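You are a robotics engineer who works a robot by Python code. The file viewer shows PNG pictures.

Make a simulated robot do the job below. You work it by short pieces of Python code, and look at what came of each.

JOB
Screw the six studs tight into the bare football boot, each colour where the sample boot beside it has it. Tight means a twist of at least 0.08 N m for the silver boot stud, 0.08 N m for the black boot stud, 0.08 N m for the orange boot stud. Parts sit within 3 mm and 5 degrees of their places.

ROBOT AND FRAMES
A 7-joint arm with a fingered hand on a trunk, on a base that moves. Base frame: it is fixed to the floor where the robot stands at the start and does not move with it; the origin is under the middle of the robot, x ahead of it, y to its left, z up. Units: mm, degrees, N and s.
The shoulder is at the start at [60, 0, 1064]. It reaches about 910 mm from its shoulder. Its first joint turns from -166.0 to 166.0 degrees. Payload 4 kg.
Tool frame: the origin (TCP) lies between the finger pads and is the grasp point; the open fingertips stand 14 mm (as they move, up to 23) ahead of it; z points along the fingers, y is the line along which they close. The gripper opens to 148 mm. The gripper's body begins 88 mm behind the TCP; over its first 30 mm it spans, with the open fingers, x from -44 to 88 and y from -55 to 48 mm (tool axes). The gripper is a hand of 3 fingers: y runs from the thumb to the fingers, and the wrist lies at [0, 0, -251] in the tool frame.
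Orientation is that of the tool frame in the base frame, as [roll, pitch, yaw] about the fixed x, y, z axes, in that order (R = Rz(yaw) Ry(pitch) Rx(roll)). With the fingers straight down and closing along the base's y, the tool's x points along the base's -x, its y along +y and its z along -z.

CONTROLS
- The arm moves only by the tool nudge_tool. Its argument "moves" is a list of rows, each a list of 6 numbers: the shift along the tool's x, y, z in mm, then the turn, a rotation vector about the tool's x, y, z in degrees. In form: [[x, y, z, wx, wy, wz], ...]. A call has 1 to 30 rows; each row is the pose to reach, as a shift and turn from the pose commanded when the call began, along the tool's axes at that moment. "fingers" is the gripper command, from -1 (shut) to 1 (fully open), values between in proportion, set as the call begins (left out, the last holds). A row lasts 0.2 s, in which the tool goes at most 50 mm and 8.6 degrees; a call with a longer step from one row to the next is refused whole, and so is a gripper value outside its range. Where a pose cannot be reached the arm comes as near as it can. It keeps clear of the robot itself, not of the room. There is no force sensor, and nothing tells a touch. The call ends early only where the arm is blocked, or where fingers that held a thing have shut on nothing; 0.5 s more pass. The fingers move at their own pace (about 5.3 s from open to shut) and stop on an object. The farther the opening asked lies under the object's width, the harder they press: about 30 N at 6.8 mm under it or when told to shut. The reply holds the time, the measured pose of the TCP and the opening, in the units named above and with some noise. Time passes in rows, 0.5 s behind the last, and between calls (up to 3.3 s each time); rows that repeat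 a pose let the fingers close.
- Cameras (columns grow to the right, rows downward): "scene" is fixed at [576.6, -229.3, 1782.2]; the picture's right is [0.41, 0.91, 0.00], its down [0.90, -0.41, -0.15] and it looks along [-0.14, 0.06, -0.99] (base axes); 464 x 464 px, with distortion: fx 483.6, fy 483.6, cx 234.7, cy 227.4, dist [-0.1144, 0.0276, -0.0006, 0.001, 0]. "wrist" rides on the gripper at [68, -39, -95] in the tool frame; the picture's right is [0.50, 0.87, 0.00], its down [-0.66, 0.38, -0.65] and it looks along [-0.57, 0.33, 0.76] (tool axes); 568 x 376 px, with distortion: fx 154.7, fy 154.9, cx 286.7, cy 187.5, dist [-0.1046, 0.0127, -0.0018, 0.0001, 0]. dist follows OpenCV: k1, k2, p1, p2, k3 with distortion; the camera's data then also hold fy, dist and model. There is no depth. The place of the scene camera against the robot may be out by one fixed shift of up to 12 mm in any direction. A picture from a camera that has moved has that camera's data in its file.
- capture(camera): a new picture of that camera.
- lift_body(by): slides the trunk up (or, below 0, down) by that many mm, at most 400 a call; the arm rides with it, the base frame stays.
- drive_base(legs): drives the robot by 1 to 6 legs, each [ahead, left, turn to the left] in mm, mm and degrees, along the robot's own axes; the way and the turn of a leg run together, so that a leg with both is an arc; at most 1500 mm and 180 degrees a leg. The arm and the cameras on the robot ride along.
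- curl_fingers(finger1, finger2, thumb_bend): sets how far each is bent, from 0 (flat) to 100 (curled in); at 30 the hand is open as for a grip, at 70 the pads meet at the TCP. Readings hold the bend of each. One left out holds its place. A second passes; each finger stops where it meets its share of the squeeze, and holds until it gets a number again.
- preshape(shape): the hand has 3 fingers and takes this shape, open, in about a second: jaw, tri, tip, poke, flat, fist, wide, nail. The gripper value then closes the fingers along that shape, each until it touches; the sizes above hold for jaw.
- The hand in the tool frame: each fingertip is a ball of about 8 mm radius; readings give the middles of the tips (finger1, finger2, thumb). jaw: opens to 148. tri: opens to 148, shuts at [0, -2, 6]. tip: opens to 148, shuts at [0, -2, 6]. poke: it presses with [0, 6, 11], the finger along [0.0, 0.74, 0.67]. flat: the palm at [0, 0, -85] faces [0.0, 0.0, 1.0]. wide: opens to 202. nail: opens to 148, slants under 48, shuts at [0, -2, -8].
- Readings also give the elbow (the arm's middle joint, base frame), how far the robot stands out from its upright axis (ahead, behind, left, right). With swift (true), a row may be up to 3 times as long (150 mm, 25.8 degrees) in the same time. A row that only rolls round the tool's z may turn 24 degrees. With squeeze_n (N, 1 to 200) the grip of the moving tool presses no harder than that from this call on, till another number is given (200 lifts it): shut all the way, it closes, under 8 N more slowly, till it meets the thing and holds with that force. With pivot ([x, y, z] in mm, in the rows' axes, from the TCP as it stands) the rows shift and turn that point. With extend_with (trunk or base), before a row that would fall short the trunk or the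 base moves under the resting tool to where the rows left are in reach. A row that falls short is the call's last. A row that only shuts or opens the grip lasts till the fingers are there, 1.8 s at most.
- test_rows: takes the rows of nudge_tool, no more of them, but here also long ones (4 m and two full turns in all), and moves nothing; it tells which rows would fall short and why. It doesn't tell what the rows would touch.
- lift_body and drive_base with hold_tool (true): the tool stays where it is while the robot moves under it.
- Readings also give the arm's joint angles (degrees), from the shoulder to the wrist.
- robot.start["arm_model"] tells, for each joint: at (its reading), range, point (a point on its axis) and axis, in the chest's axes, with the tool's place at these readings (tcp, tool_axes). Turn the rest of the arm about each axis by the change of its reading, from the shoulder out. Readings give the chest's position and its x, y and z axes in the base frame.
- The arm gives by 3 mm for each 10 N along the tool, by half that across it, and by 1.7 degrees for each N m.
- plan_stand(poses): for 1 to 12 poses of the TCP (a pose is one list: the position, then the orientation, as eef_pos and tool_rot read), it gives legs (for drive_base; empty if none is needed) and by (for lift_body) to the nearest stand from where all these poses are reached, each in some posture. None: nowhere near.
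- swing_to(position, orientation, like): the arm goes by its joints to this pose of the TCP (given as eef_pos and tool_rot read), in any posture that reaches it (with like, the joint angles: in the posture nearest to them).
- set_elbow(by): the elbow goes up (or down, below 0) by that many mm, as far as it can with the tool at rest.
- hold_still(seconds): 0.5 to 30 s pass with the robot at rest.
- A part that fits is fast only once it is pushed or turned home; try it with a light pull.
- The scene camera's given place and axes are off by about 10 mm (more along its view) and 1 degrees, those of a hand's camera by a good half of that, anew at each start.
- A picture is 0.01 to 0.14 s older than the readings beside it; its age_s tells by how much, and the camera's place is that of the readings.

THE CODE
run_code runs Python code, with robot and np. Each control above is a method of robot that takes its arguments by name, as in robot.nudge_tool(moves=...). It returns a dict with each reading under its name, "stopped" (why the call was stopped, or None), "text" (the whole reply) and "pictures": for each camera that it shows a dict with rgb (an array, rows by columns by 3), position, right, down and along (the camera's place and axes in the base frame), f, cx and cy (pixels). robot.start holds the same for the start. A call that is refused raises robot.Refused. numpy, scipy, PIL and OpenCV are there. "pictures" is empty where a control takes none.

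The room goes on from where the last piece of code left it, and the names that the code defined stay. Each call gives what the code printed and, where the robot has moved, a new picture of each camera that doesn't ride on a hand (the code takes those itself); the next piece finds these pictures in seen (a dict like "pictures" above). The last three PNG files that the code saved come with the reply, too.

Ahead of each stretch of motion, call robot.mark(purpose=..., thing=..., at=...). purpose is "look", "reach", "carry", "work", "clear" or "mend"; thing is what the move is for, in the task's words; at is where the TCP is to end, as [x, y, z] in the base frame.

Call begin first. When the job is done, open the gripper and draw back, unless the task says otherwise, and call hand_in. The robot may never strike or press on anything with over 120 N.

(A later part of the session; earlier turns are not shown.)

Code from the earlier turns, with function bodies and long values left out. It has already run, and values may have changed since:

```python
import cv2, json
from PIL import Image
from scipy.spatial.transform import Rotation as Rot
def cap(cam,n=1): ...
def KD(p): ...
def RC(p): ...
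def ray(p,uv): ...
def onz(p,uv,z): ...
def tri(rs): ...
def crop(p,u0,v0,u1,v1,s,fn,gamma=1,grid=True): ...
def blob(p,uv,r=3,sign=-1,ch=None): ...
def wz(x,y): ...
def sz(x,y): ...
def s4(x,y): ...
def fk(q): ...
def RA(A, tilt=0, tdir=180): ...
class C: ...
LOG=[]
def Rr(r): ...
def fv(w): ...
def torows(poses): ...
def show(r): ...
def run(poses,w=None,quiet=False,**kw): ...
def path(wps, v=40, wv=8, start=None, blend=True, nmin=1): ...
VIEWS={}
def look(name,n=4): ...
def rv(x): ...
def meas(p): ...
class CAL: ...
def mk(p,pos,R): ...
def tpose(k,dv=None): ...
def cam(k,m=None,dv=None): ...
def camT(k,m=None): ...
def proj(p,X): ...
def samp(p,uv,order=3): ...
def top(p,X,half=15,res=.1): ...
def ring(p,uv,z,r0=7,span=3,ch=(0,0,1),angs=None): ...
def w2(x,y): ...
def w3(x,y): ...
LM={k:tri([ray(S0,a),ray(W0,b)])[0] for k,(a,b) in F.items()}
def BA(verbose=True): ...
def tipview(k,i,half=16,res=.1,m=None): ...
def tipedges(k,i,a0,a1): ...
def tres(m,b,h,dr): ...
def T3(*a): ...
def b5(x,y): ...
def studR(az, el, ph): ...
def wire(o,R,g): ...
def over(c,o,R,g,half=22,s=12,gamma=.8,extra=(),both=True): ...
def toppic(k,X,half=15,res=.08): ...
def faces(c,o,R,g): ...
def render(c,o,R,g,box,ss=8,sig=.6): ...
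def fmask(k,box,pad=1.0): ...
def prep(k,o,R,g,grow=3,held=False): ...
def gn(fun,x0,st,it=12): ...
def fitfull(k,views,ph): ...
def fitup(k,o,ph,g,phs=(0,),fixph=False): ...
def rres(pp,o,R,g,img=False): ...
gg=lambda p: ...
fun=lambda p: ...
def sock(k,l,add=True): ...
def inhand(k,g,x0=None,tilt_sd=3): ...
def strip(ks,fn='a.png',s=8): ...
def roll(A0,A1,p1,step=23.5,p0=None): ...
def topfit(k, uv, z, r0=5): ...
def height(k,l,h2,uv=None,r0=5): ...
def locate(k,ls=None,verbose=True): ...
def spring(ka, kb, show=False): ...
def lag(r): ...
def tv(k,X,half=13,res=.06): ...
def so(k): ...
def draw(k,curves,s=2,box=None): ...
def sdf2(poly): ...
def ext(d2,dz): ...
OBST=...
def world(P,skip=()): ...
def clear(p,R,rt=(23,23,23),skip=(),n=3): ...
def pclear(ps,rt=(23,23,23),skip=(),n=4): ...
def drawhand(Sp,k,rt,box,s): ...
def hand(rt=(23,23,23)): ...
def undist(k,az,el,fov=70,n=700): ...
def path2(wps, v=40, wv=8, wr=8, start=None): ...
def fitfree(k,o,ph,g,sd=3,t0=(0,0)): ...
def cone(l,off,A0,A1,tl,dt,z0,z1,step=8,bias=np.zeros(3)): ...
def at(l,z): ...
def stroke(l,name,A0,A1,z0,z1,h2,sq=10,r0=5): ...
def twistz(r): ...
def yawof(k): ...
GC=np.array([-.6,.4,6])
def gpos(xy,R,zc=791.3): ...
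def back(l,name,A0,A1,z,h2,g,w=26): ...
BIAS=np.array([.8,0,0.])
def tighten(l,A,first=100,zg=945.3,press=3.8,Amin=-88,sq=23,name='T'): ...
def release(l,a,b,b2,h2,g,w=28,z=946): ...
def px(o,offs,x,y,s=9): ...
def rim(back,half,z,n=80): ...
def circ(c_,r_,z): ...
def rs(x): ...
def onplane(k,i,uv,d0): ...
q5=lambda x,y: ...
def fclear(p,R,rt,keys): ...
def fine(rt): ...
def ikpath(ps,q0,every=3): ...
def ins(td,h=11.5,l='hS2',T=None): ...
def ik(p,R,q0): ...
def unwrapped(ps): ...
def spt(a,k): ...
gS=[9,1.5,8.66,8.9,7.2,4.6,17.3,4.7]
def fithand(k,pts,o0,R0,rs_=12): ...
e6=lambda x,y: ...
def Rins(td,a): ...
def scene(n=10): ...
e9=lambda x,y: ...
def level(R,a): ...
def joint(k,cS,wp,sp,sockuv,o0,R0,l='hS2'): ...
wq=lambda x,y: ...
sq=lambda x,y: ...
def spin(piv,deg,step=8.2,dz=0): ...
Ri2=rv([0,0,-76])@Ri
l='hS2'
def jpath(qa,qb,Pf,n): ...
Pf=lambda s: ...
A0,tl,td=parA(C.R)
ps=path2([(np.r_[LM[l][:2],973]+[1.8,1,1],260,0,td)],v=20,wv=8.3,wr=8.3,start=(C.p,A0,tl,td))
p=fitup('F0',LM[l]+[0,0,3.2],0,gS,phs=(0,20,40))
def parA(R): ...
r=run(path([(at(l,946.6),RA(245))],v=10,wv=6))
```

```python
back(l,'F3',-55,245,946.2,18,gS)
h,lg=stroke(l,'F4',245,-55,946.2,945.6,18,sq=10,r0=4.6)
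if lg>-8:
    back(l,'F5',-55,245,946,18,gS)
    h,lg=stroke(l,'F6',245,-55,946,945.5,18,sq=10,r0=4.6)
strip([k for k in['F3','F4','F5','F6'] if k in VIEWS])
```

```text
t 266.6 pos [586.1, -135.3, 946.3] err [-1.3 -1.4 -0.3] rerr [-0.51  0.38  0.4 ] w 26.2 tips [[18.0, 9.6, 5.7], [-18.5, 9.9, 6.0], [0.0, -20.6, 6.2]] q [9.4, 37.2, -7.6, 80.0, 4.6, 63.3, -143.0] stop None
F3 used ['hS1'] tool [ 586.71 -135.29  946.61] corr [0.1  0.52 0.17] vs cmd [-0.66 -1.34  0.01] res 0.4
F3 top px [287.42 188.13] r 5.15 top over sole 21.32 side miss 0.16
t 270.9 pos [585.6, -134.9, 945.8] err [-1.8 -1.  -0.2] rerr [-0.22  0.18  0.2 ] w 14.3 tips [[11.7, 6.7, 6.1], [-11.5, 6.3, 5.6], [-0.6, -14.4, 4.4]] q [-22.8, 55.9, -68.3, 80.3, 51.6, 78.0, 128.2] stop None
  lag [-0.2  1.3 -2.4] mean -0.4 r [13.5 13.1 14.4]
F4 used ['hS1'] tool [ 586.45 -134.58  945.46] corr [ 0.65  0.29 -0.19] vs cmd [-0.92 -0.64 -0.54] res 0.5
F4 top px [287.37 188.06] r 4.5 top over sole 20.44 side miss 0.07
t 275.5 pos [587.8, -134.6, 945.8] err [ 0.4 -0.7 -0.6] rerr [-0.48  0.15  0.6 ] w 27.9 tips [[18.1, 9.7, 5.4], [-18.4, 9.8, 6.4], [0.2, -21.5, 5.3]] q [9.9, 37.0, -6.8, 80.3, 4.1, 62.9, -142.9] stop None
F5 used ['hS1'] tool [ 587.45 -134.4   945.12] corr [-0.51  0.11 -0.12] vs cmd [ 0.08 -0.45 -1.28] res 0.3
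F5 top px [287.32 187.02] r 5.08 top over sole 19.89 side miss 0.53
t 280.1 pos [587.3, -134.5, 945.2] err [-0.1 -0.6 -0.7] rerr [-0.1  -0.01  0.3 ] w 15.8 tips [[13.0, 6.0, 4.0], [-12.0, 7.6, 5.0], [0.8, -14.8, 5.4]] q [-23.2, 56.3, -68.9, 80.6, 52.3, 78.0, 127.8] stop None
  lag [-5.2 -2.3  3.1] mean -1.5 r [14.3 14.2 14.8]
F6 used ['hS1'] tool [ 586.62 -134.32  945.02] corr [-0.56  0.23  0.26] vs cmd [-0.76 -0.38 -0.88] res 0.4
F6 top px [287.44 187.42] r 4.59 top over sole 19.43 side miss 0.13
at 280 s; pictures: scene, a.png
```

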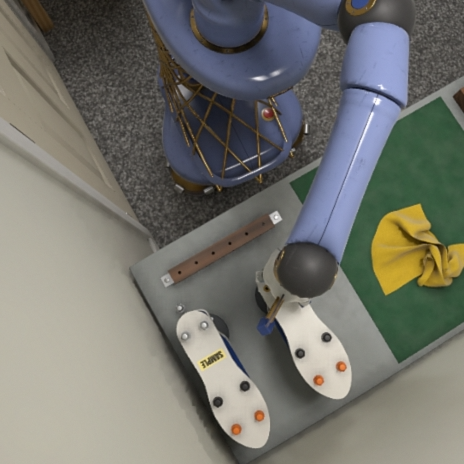

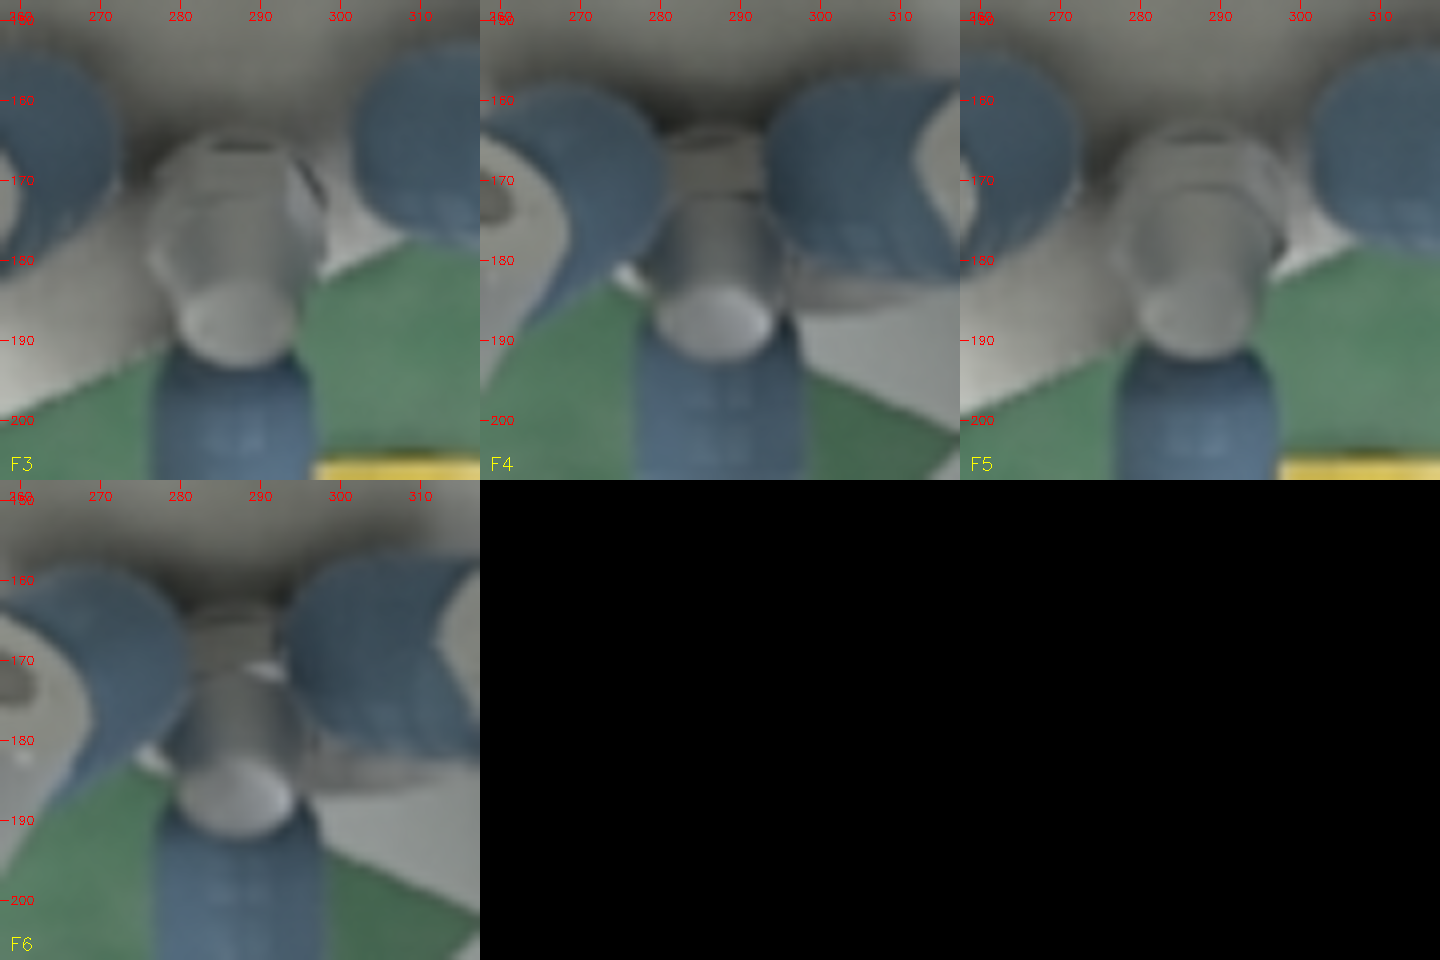

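```python
back(l,'F7',-55,246,945.8,18,gS)
A=tighten(l,246,first=95,zg=945.2,press=3.8,sq=23,name='F8')
locate('F8');height('F8',l,18,r0=4.6)
strip(['F7','F8'])
```

```text
t 284.3 pos [586.0, -135.1, 946.7] err [-1.4 -1.2  0.5] rerr [-0.3 -0.1  0.4] w 26.3 tips [[17.8, 9.4, 5.9], [-19.1, 11.6, 5.1], [0.4, -21.7, 6.2]] q [9.2, 37.0, -8.1, 80.3, 5.2, 62.9, -144.5] stop None
F7 used ['hS1'] tool [ 587.15 -135.27  946.35] corr [ 0.54 -0.23  0.1 ] vs cmd [-0.22 -1.33  0.15] res 0.4
F7 top px [288.13 186.19] r 5.39 top over sole 19.1 side miss 0.01
t 287.5 pos [585.7, -135.6, 943.2] err [-1.7 -1.7  1.4] rerr [-0.45 -0.04  0.4 ] w 13.9 tips [[12.9, 5.3, 4.4], [-10.4, 7.9, 4.7], [-0.7, -12.9, 5.0]] q [-3.5, 39.7, -28.1, 80.6, 19.0, 64.4, -58.6] stop None
  lag [-7.7 -7.2 -3.1] mean -6.0 r [13.9 13.1 12.9]
t 288.3 pos [586.3, -135.3, 944.3] err [-1.1 -1.4  2.5] rerr [-0.6   0.11  0.4 ] w 14.1 tips [[12.0, 6.2, 5.5], [-11.7, 7.0, 4.4], [-0.2, -11.9, 4.8]] q [-8.3, 41.4, -35.9, 80.8, 24.6, 65.5, -30.3] stop None
  lag [-2.7 -0.9 -1. ] mean -1.5 r [13.5 13.6 11.9]
t 289.4 pos [586.8, -134.8, 944.2] err [-0.6 -0.9  2.4] rerr [-0.21  0.08  0.2 ] w 14.1 tips [[12.0, 6.2, 5.5], [-11.7, 7.0, 4.4], [-0.2, -11.9, 4.8]] q [-13.4, 44.9, -45.6, 80.3, 32.5, 68.6, 11.0] stop None
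  lag [-2.7 -0.9 -1. ] mean -1.5 r [13.5 13.6 11.9]
t 290.4 pos [585.6, -133.2, 943.2] err [-1.8  0.7  1.4] rerr [-0.39  0.12  0.6 ] w 14.2 tips [[13.8, 2.8, 4.5], [-9.3, 11.5, 4.0], [-0.2, -11.9, 4.8]] q [-17.8, 48.7, -54.6, 80.4, 39.8, 71.3, 52.4] stop None
  lag [-18.5 -21.   -1. ] mean -13.5 r [14.1 14.8 11.9]
t 291.5 pos [585.6, -132.5, 943.9] err [-1.8  1.4  2.1] rerr [ 0.  -0.   1.3] w 13.9 tips [[14.2, 0.8, 4.0], [-9.0, 10.3, 4.5], [-0.1, -14.4, 5.9]] q [-19.0, 50.0, -57.5, 80.7, 42.8, 72.5, 69.9] stop None
  lag [-26.8 -18.9  -0.4] mean -15.3 r [14.2 13.7 14.4]
t 292.4 pos [591.8, -133.0, 942.1] err [4.4 0.9 0.3] rerr [-0.27 -0.44  0.5 ] w 12.6 tips [[10.3, -1.1, 3.1], [-8.4, -6.9, -0.5], [0.1, -8.5, 2.4]] q [-20.9, 52.7, -62.3, 80.0, 47.1, 74.5, 88.7] stop None
  lag [-36.1  69.4   0.7] mean 11.3 r [10.4 10.9  8.5]
A -13
F8 used [] tool [ 591.8  -133.49  941.94] corr [0. 0. 0.] vs cmd [4.43 0.46 0.14] res 0
F8 top px [292.26 194.22] r 5.05 top over sole 17.98 side miss 1.45
at 292 s; pictures: scene, a.png
```

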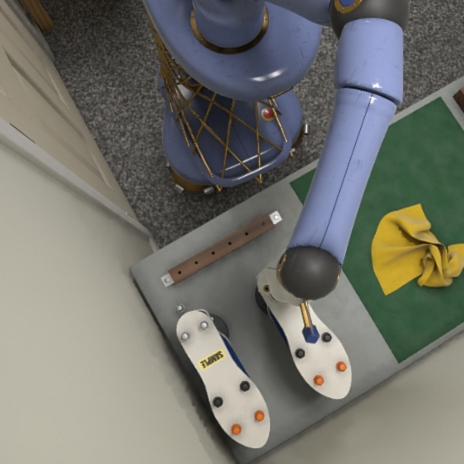

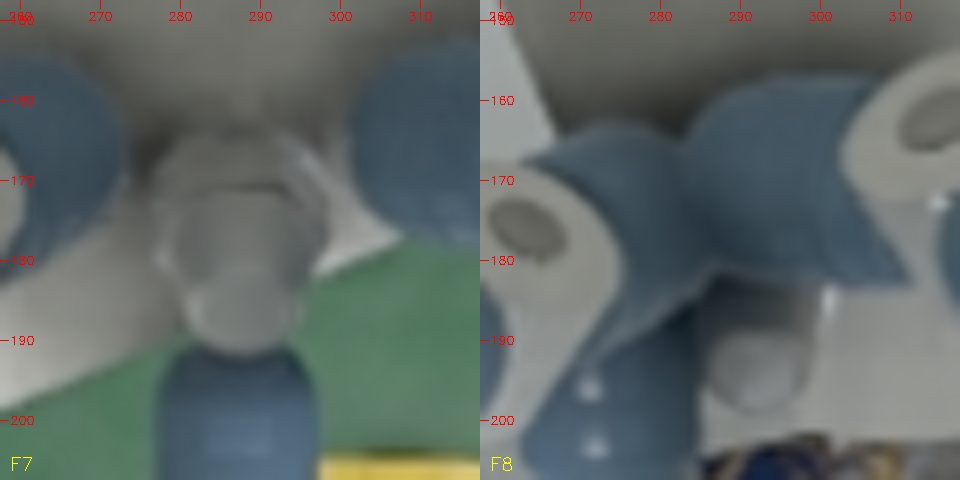

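```python
robot.mark(purpose='mend',thing='silver boot stud',at=[586,-135,946])
P=at(l,945.8)
r=run([(P+[1.5,0,0],C.R)]*2+[(P,C.R)]*3,w=28);lag(r)
look('F9',8);locate('F9');height('F9',l,18,r0=4.6)
strip(['F7','F9'],s=12)
```

```text
t 293.8 pos [586.5, -136.2, 945.8] err [-0.9 -2.3 -0.4] rerr [-0.35 -0.08  0.4 ] w 29.8 tips [[19.4, 10.6, 6.0], [-19.2, 9.5, 5.2], [0.3, -22.3, 5.9]] q [-21.0, 52.4, -62.6, 80.4, 46.5, 74.9, 88.7] stop None
  lag [-1.3  3.7  0.8] mean 1.0 r [22.1 21.4 22.3]
F9 used [] tool [ 586.69 -135.25  945.69] corr [0. 0. 0.] vs cmd [-0.68 -1.31 -0.51] res 0
F9 top px [288.16 186.77] r 4.68 top over sole 18.6 side miss 1.29
at 294 s; pictures: scene, a.png
```

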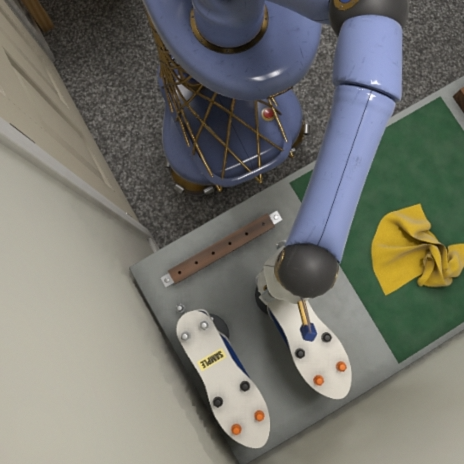

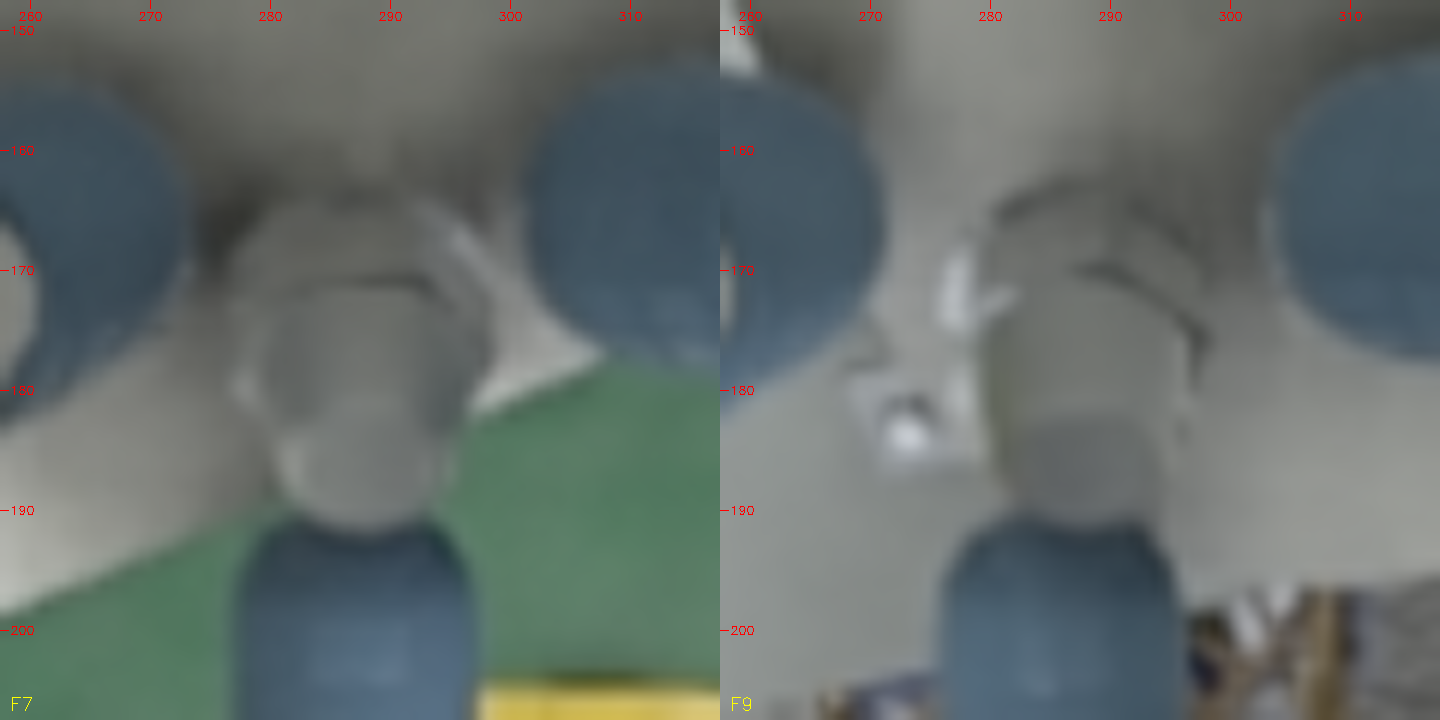

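```python
P=at(l,945.2)
r=run(roll(-13,12,P,p0=P,step=14));look('F10',6)
robot.mark(purpose='work',thing='silver boot stud',at=[586,-135,942])
run([(P,C.R)]*3,w=0,squeeze_n=23,quiet=True);lag(C.r)
P=at(l,941.4);r=run([(P,RA(6))]+roll(6,-28,P,p0=P,step=12));lag(r);look('F11',8)
strip(['F10','F11'],s=12)
```

```text
t 294.8 pos [586.4, -136.4, 945.5] err [-1.  -2.5 -0.1] rerr [-0.32 -0.    0.3 ] w 28.9 tips [[18.7, 10.2, 6.3], [-18.7, 11.0, 6.0], [0.3, -22.3, 5.9]] q [-19.0, 49.6, -57.3, 80.5, 42.0, 72.4, 66.2] stop None
  lag [ 1.3  2.9 -0.5] mean 1.2 r [14.  14.  12.6]
t 297.6 pos [585.6, -134.6, 943.7] err [-1.8 -0.7  1.9] rerr [-0.15 -0.33  0.7 ] w 16.0 tips [[14.2, 1.8, 3.8], [-5.9, 12.6, 4.3], [-0.4, -11.6, 4.8]] q [-21.9, 53.8, -64.7, 80.9, 48.9, 75.3, 102.2] stop None
  lag [-22.8 -34.9  -2. ] mean -19.9 r [14.3 13.9 11.6]
at 298 s; pictures: scene, a.png
```

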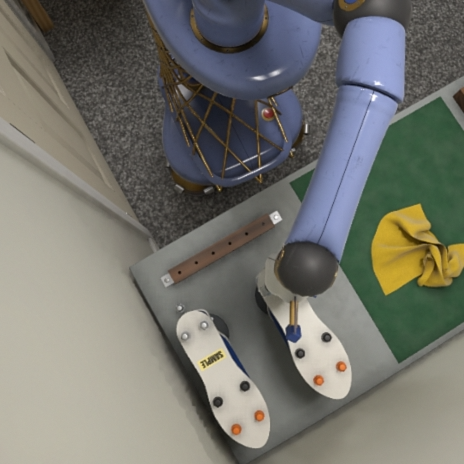

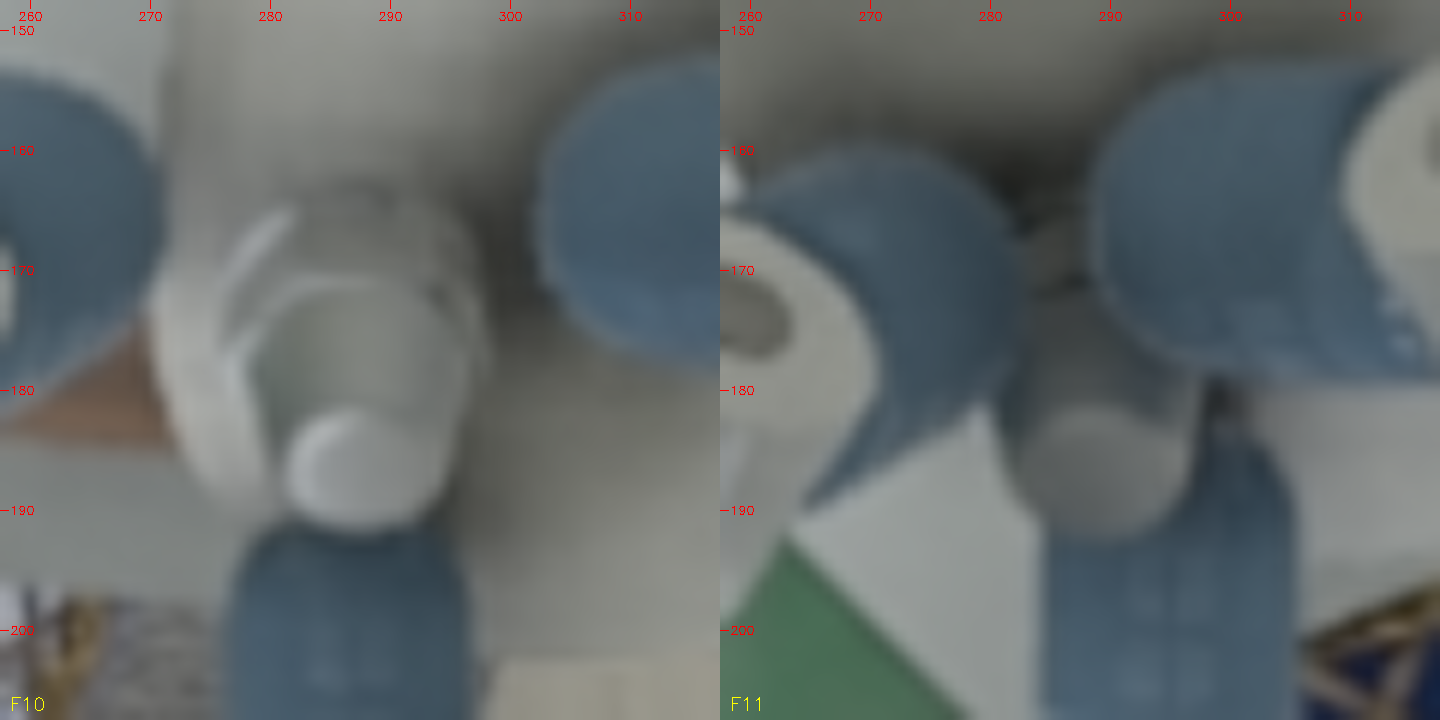

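```python
robot.mark(purpose='clear',thing='silver boot stud',at=[586,-135,946])
P=C.p.copy();P[2]=946
r=run([(P,C.R)]*5,w=28);lag(r);look('F12',8);spring('F11','F12');print('yaw under load',round(yawof('F11'),2),'free',round(yawof('F12'),2))
strip(['F10','F12'],s=12)
OBST['hS2']=(*LM['hS2'][:2],930,948.5)
s1=np.array([550.5,-341,784.4])
for k in VIEWS:
    try:
        c=cam(k);d=s1-c['position'];u=proj(c,s1+[0,0,8])[0]
        if d@c['along']>30 and 10<u[0]<558 and 10<u[1]<366 and np.linalg.norm(d)<300: print(k,round(np.linalg.norm(d)),u.round())
    except Exception as e: print(k,e)
```

```text
t 298.9 pos [585.9, -135.1, 945.4] err [-1.5 -1.2 -0.6] rerr [-0.34 -0.21  0.4 ] w 27.4 tips [[18.5, 10.6, 5.2], [-17.9, 10.8, 5.3], [0.0, -21.8, 5.7]] q [-22.0, 53.6, -64.8, 80.8, 48.6, 75.6, 102.6] stop None
  lag [-0.2 -1.1  0. ] mean -0.4 r [21.3 20.9 21.8]
spring F11 F12 n 80 rot [-0.038 -0.021  0.257] shift [-0.63 -0.18 -0.03] sd 0.033 twist Nm 0.151
yaw under load 0.67 free 0.39
W6 241 [221. 230.]
W7 230 [214. 249.]
W8 229 [215. 250.]
B1 155 [129. 104.]
B2 138 [ 93. 117.]
B3 137 [ 92. 116.]
at 299 s; pictures: scene, a.png
```

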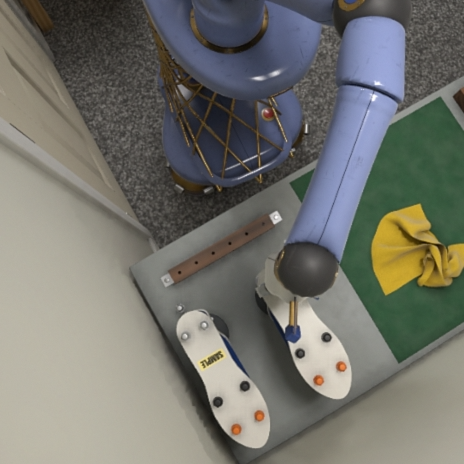

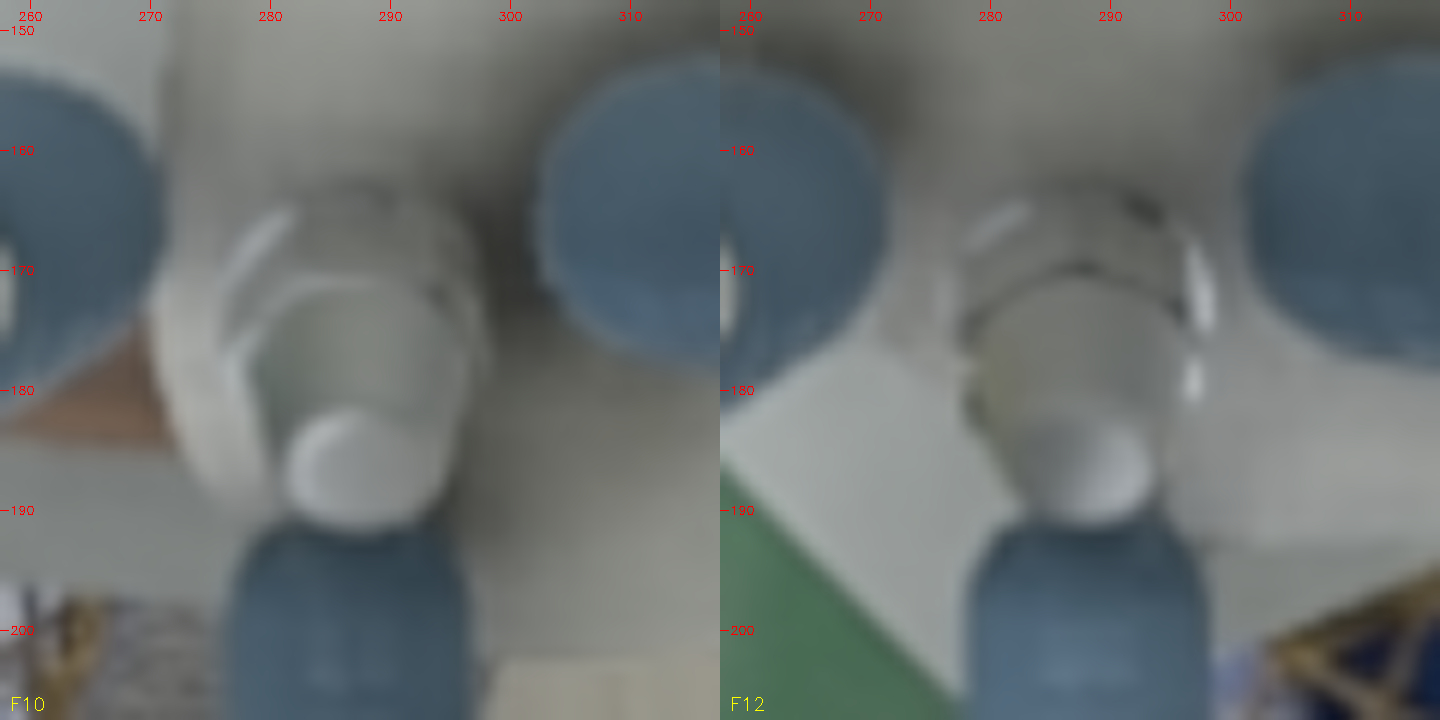

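```python
def rect(k,o,z,half=14,s=16,rot=0):
    c=cam(k);g=np.arange(-half*s,half*s)/s;X,Y=np.meshgrid(g,-g);Q=np.c_[X.ravel(),Y.ravel(),0*X.ravel()]@rv([0,0,rot]).T+np.r_[o[:2],z]
    uv=proj(c,Q).reshape(*X.shape,2).astype(np.float32);im=cv2.remap(c['rgb'].astype(np.float32),uv[...,0],uv[...,1],cv2.INTER_CUBIC)
    m=np.hypot(X,Y)<9;lo,hi=np.percentile(im[m],[1,96]);return np.clip((im-lo)/(hi-lo)*230+10,0,255).astype(np.uint8)
ims=[]
for k,A_ in[('F7',246),('F9',-13),('F10',12),('F12',-28)]:
    CAL.v.pop(k,None);c=cam(k);u,rr=topfit(k,proj(c,LM[l]+[0,0,18.4])[0],LM[l][2]+18.4,4.6);o_,d_=ray(c,u);X=o_+d_*(LM[l][2]+18.4-o_[2])/d_[2]
    im=rect(k,X,LM[l][2]+9.2,half=12,s=15,rot=A_+90);im2=im.copy()
    for a in range(-90,91,10):
        v=np.array([np.sin(np.radians(a)),np.cos(np.radians(a))]);p0=(180+v*8.66*15).astype(int);p1=(180+v*(10.6 if a%30==0 else 9.6)*15).astype(int)
        cv2.line(im2,tuple(map(int,p0)),tuple(map(int,p1)),(255,0,0),1)
        if a%30==0: cv2.putText(im2,str(A_+a),(int(p1[0])-14,int(p1[1])+10),0,.4,(255,255,0),1)
    cv2.circle(im2,(180,180),int(7.5*15),(0,255,0),1)
    ims.append(np.vstack([im,im2]));print(k,(X-LM[l]).round(2))
Image.fromarray(np.hstack(ims)).save('a.png')
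for p_,R,r_ in LOG:
    if 938<p_[2]<943.5 and R[2,2]<-.99:
        T=np.array(r_['fingertips']);a=(np.degrees(np.arctan2(T[:,1],T[:,0]))-[30,150,-90]+180)%360-180
        print(r_['time_s'],p_.round(1),'z',r_['eef_pos'][2],'tipz',T[:,2],'A',round(parA(R)[0]),'lag',a.round(),a.mean().round(1),'yaw',Rot.from_matrix(Rr(r_)@R.T).as_rotvec(degrees=True)[2].round(2))
```

```text
F7 [-0.37  0.7  18.4 ]
F9 [-0.4  -1.25 18.4 ]
F10 [ 0.15 -2.19 18.4 ]
F12 [-0.62 -0.76 18.4 ]
20.6 [ 771.5 -163.9  943.4] z 943.2 tipz [5.1 5.7 4.8] A -60 lag [ 1. -1. -6.] -2.0 yaw 0.0
58.7 [ 771.9 -162.7  940. ] z 943.8 tipz [2.4 2.9 4.2] A -40 lag [-53. -47.   4.] -32.0 yaw 0.5
110.4 [ 767.3 -117.2  940.7] z 945.0 tipz [5.2 5.2 5.1] A 120 lag [-5. -5.  1.] -2.7 yaw 0.2
111.5 [ 767.3 -117.2  940.7] z 945.0 tipz [4.8 4.5 5.1] A 75 lag [-7. -9.  1.] -5.2 yaw 0.5
112.6 [ 767.3 -117.2  940.7] z 944.6 tipz [5.  4.5 5.1] A 30 lag [-25. -31.   1.] -18.2 yaw 0.5
113.5 [ 767.3 -117.2  940.7] z 944.7 tipz [3.  3.8 5.1] A 0 lag [-40. -33.   1.] -24.2 yaw 0.2
158.7 [ 711.8 -117.1  940.3] z 942.4 tipz [ 1.5 -1.4  4.1] A 134 lag [-47. -91.  -3.] -47.0 yaw 0.5
163.8 [ 711.8 -117.1  941.6] z 944.2 tipz [5.3 3.6 4.7] A 82 lag [-24. -20.   1.] -14.5 yaw 0.1
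164.8 [ 711.8 -117.1  941.6] z 943.5 tipz [5.6 4.4 4.7] A 57 lag [-20. -21.   1.] -13.3 yaw 0.4
172.6 [ 711.8 -117.1  941.3] z 943.9 tipz [3.7 3.1 5. ] A -8 lag [-28. -39.   1.] -21.9 yaw 0.5
215.8 [ 715.9 -170.2  941.5] z 943.6 tipz [5.8 4.6 5.1] A 146 lag [-5. -8. -1.] -4.5 yaw 0.4
216.7 [ 715.9 -170.2  941.5] z 943.6 tipz [4.8 5.  5.1] A 114 lag [ -6. -12.  -1.] -6.3 yaw 0.4
217.6 [ 715.9 -170.2  941.5] z 943.1 tipz [4.6 4.9 5. ] A 82 lag [-23. -27.   1.] -16.2 yaw 0.4
218.5 [ 715.9 -170.2  941.5] z 944.4 tipz [4.  4.5 5. ] A 62 lag [-25. -27.   1.] -17.0 yaw 0.7
219.4 [ 715.9 -170.2  941.5] z 943.4 tipz [3.7 4.3 4.3] A 42 lag [-32. -41.   1.] -24.1 yaw 0.9
287.5 [ 587.4 -133.9  941.8] z 943.2 tipz [4.4 4.7 5. ] A 151 lag [-8. -7. -3.] -6.0 yaw 0.4
288.3 [ 587.4 -133.9  941.8] z 944.3 tipz [5.5 4.4 4.8] A 119 lag [-3. -1. -1.] -1.5 yaw 0.4
289.4 [ 587.4 -133.9  941.8] z 944.2 tipz [5.5 4.4 4.8] A 73 lag [-3. -1. -1.] -1.5 yaw 0.2
290.4 [ 587.4 -133.9  941.8] z 943.2 tipz [4.5 4.  4.8] A 27 lag [-19. -21.  -1.] -13.5 yaw 0.6
291.5 [ 587.4 -133.9  941.8] z 943.9 tipz [4.  4.5 5.9] A 7 lag [-27. -19.  -0.] -15.3 yaw 1.3
292.4 [ 587.4 -133.9  941.8] z 942.1 tipz [ 3.1 -0.5  2.4] A -13 lag [-36.  69.   1.] 11.3 yaw 0.5
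297.6 [ 587.4 -133.9  941.8] z 943.7 tipz [3.8 4.3 4.8] A -28 lag [-23. -35.  -2.] -19.9 yaw 0.7
at 299 s; pictures: a.png
```

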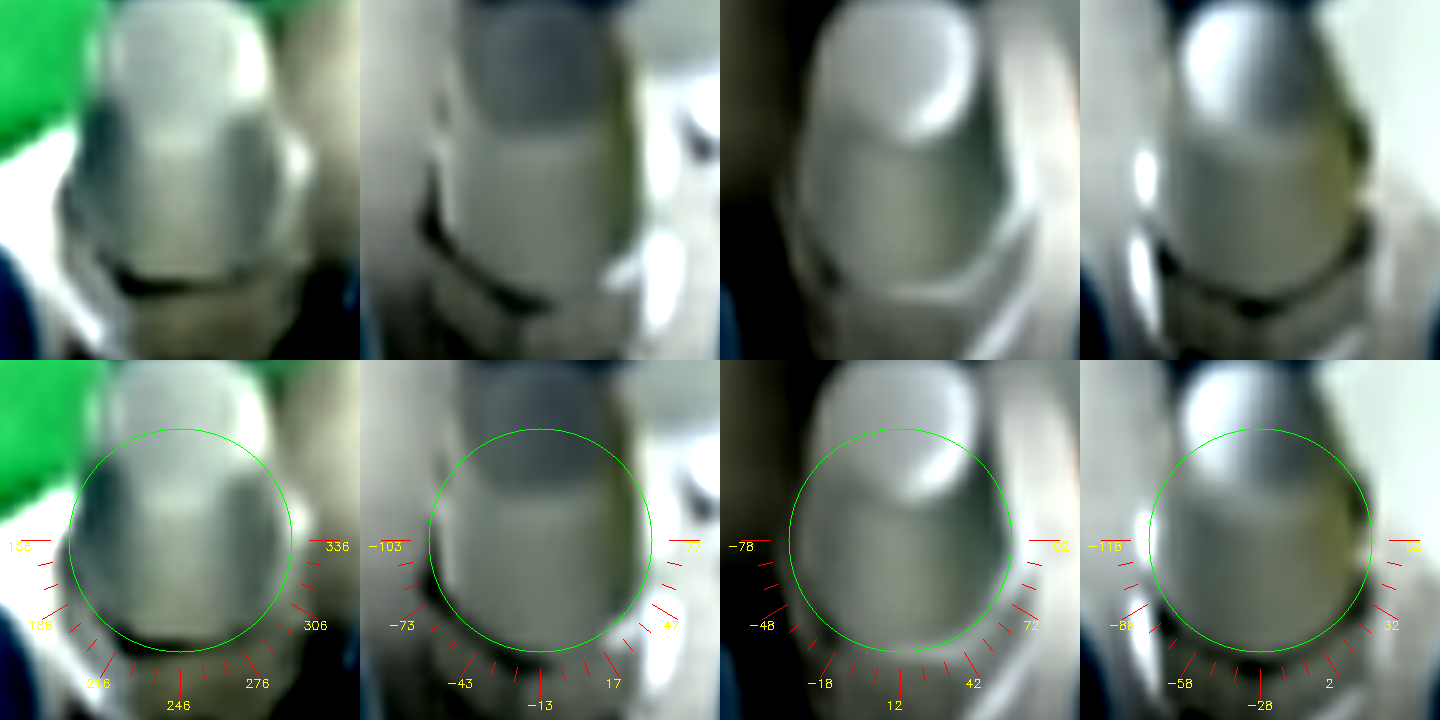

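```python
robot.mark(purpose='work',thing='silver boot stud',at=[586,-135,942])
BIAS[:]=[1.1,1.3,.4]
P=at(l,945.2)
r=run(roll(-28,2,P,p0=P,step=16))
run([(P,C.R)]*3,w=0,squeeze_n=23,quiet=True);lag(C.r)
P=at(l,941.4);r=run([(P,RA(-4))]+roll(-4,-44,P,p0=P,step=14));lag(r);look('F13',8)
strip(['F11','F13'],s=12)
```

```text
t 299.7 pos [585.8, -135.1, 945.4] err [-1.6 -1.6 -0.2] rerr [-0.13  0.18  0.3 ] w 27.4 tips [[19.3, 10.8, 6.3], [-17.9, 10.8, 5.3], [0.0, -21.8, 5.7]] q [-19.4, 50.4, -58.6, 80.3, 43.0, 73.2, 75.7] stop None
  lag [-2.1  2.7 -0.4] mean 0.0 r [13.7 13.7 13.2]
t 302.5 pos [587.3, -133.7, 942.8] err [-0.1 -0.2  1. ] rerr [-0.23 -0.28  0.6 ] w 15.4 tips [[14.6, 0.1, 3.9], [-6.1, 12.2, 4.6], [-0.6, -12.3, 4.2]] q [-22.6, 55.0, -66.6, 80.7, 50.5, 76.5, 117.5] stop None
  lag [-29.6 -33.4  -2.8] mean -21.9 r [14.6 13.6 12.3]
at 302 s; pictures: scene, a.png
```

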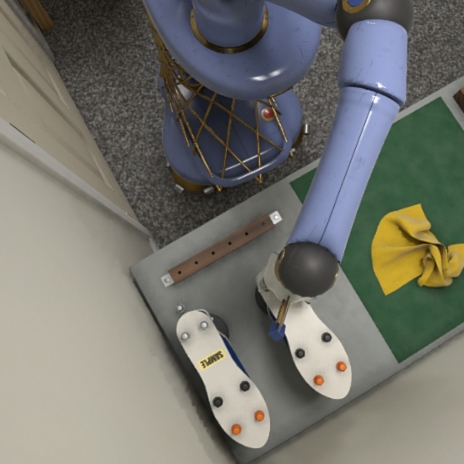

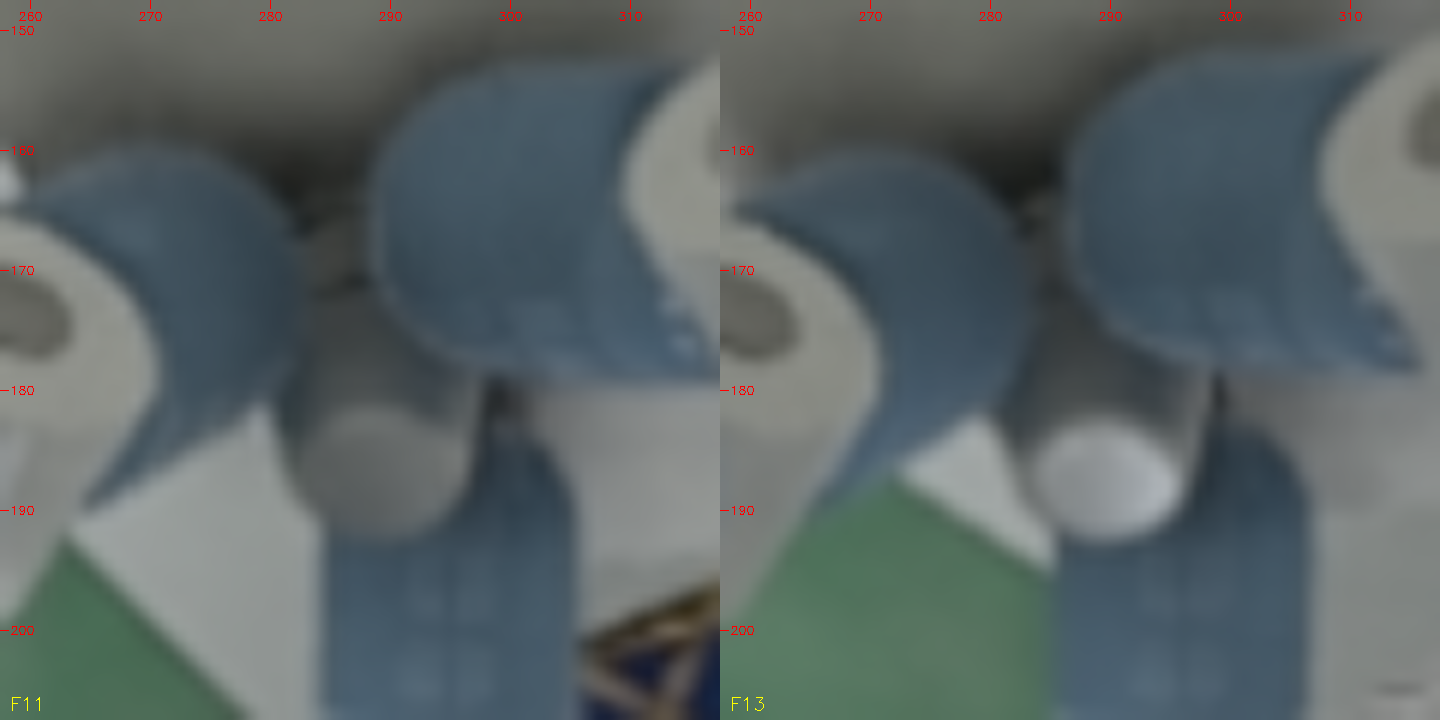

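```python
robot.mark(purpose='clear',thing='silver boot stud',at=[586,-135,946])
P=C.p.copy();P[2]=946
r=run([(P,C.R)]*5,w=28);lag(r);look('F14',8);spring('F13','F14');print('yaw under load',round(yawof('F13'),2),'free',round(yawof('F14'),2))
def hexview(ks,l,fn='a.png',top=18.4):
    ims=[]
    for k in ks:
        A_=int(round(parA(VIEWS[k]['cR'])[0]))
        CAL.v.pop(k,None);c=cam(k);u,rr=topfit(k,proj(c,LM[l]+[0,0,top])[0],LM[l][2]+top,4.6);o_,d_=ray(c,u);X=o_+d_*(LM[l][2]+top-o_[2])/d_[2]
        im=rect(k,X,LM[l][2]+top-9.2,half=12,s=15,rot=A_+90);im2=im.copy()
        for a in range(-90,91,10):
            v=np.array([np.sin(np.radians(a)),np.cos(np.radians(a))]);p0=(180+v*8.66*15).astype(int);p1=(180+v*(10.6 if a%30==0 else 9.6)*15).astype(int)
            cv2.line(im2,tuple(map(int,p0)),tuple(map(int,p1)),(255,0,0),1)
            if a%30==0: cv2.putText(im2,str(A_+a),(int(p1[0])-14,int(p1[1])+10),0,.4,(255,255,0),1)
        ims.append(np.vstack([im,im2]));print(k,(X-LM[l]).round(2))
    Image.fromarray(np.hstack(ims)).save(fn)
hexview(['F12','F14'],l)
```

```text
t 304.0 pos [586.8, -135.6, 945.7] err [-0.6 -2.1 -0.3] rerr [-0.19 -0.06  0.4 ] w 28.2 tips [[19.1, 9.4, 5.5], [-19.9, 10.8, 5.7], [0.0, -21.0, 6.3]] q [-22.5, 54.9, -66.7, 80.6, 50.3, 76.7, 117.7] stop None
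  lag [-3.8  1.5  0. ] mean -0.8 r [21.3 22.6 21. ]
spring F13 F14 n 33 rot [-0.128  0.051  0.176] shift [-0.05  0.07 -1.47] sd 0.064 twist Nm 0.104
yaw under load 0.57 free 0.4
F12 [-0.62 -0.76 18.4 ]
F14 [-0.6  -0.21 18.4 ]
at 304 s; pictures: scene, a.png
```

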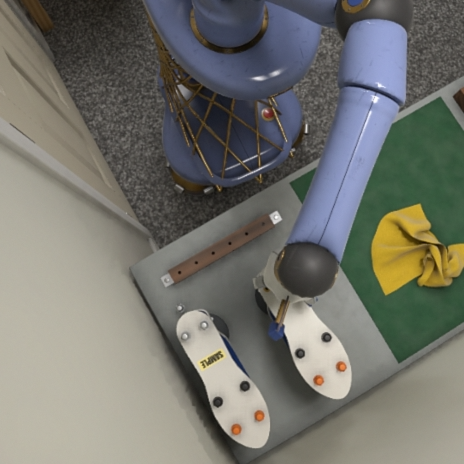

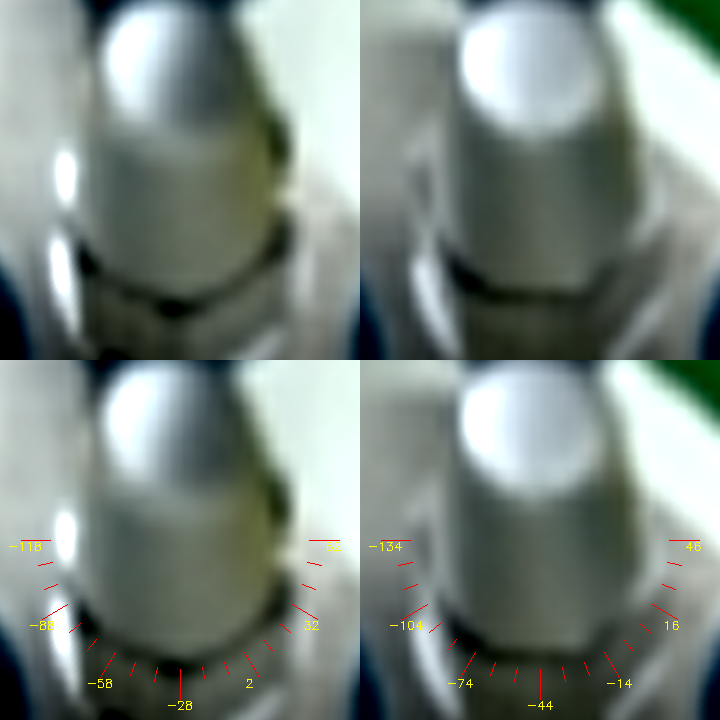

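```python
gS[6]=18.2
cS=scene(10);ims=[]
for k in['B1','B2','B3']:
    p=fitup(k,s1,0,gS,phs=(0,20,40));ims.append(over(cam(k),np.r_[p[:2],s1[2]],studR(0,90,p[2]),gS,24,8))
ims.append(over(cS,np.r_[p[:2],s1[2]],studR(0,90,p[2]),gS,12,16))
Image.fromarray(np.vstack([np.hstack(ims[:2]),np.hstack(ims[2:])])).save('a.png')
print(GC)
```

```text
[ 549.72 -341.88   -3.69] 8.24
   [ 549.7  -341.89   -4.14] 8.24
   [ 549.74 -341.91   56.45] 8.23
B1 fit [ 549.74 -341.91   56.45] 8.23 [0.08 0.08 2.83] tool [ 582.49 -228.77  824.76]
   [ 548.49 -340.48   -4.26] 8.93
   [ 548.53 -340.54   -4.58] 8.96
   [ 548.55 -340.55   55.48] 8.98
B2 fit [ 548.49 -340.48   -4.26] 8.93 [0.06 0.07 1.81] tool [ 586.15 -225.18  799.55]
   [ 549.21 -340.51   -5.07] 8.92
   [ 549.22 -340.53   -5.08] 8.92
   [ 549.21 -340.53   54.87] 8.91
B3 fit [ 549.21 -340.53   54.87] 8.91 [0.06 0.07 1.67] tool [ 586.9  -225.38  799.05]
[-0.6  0.4  6. ]
at 304 s; pictures: a.png
```

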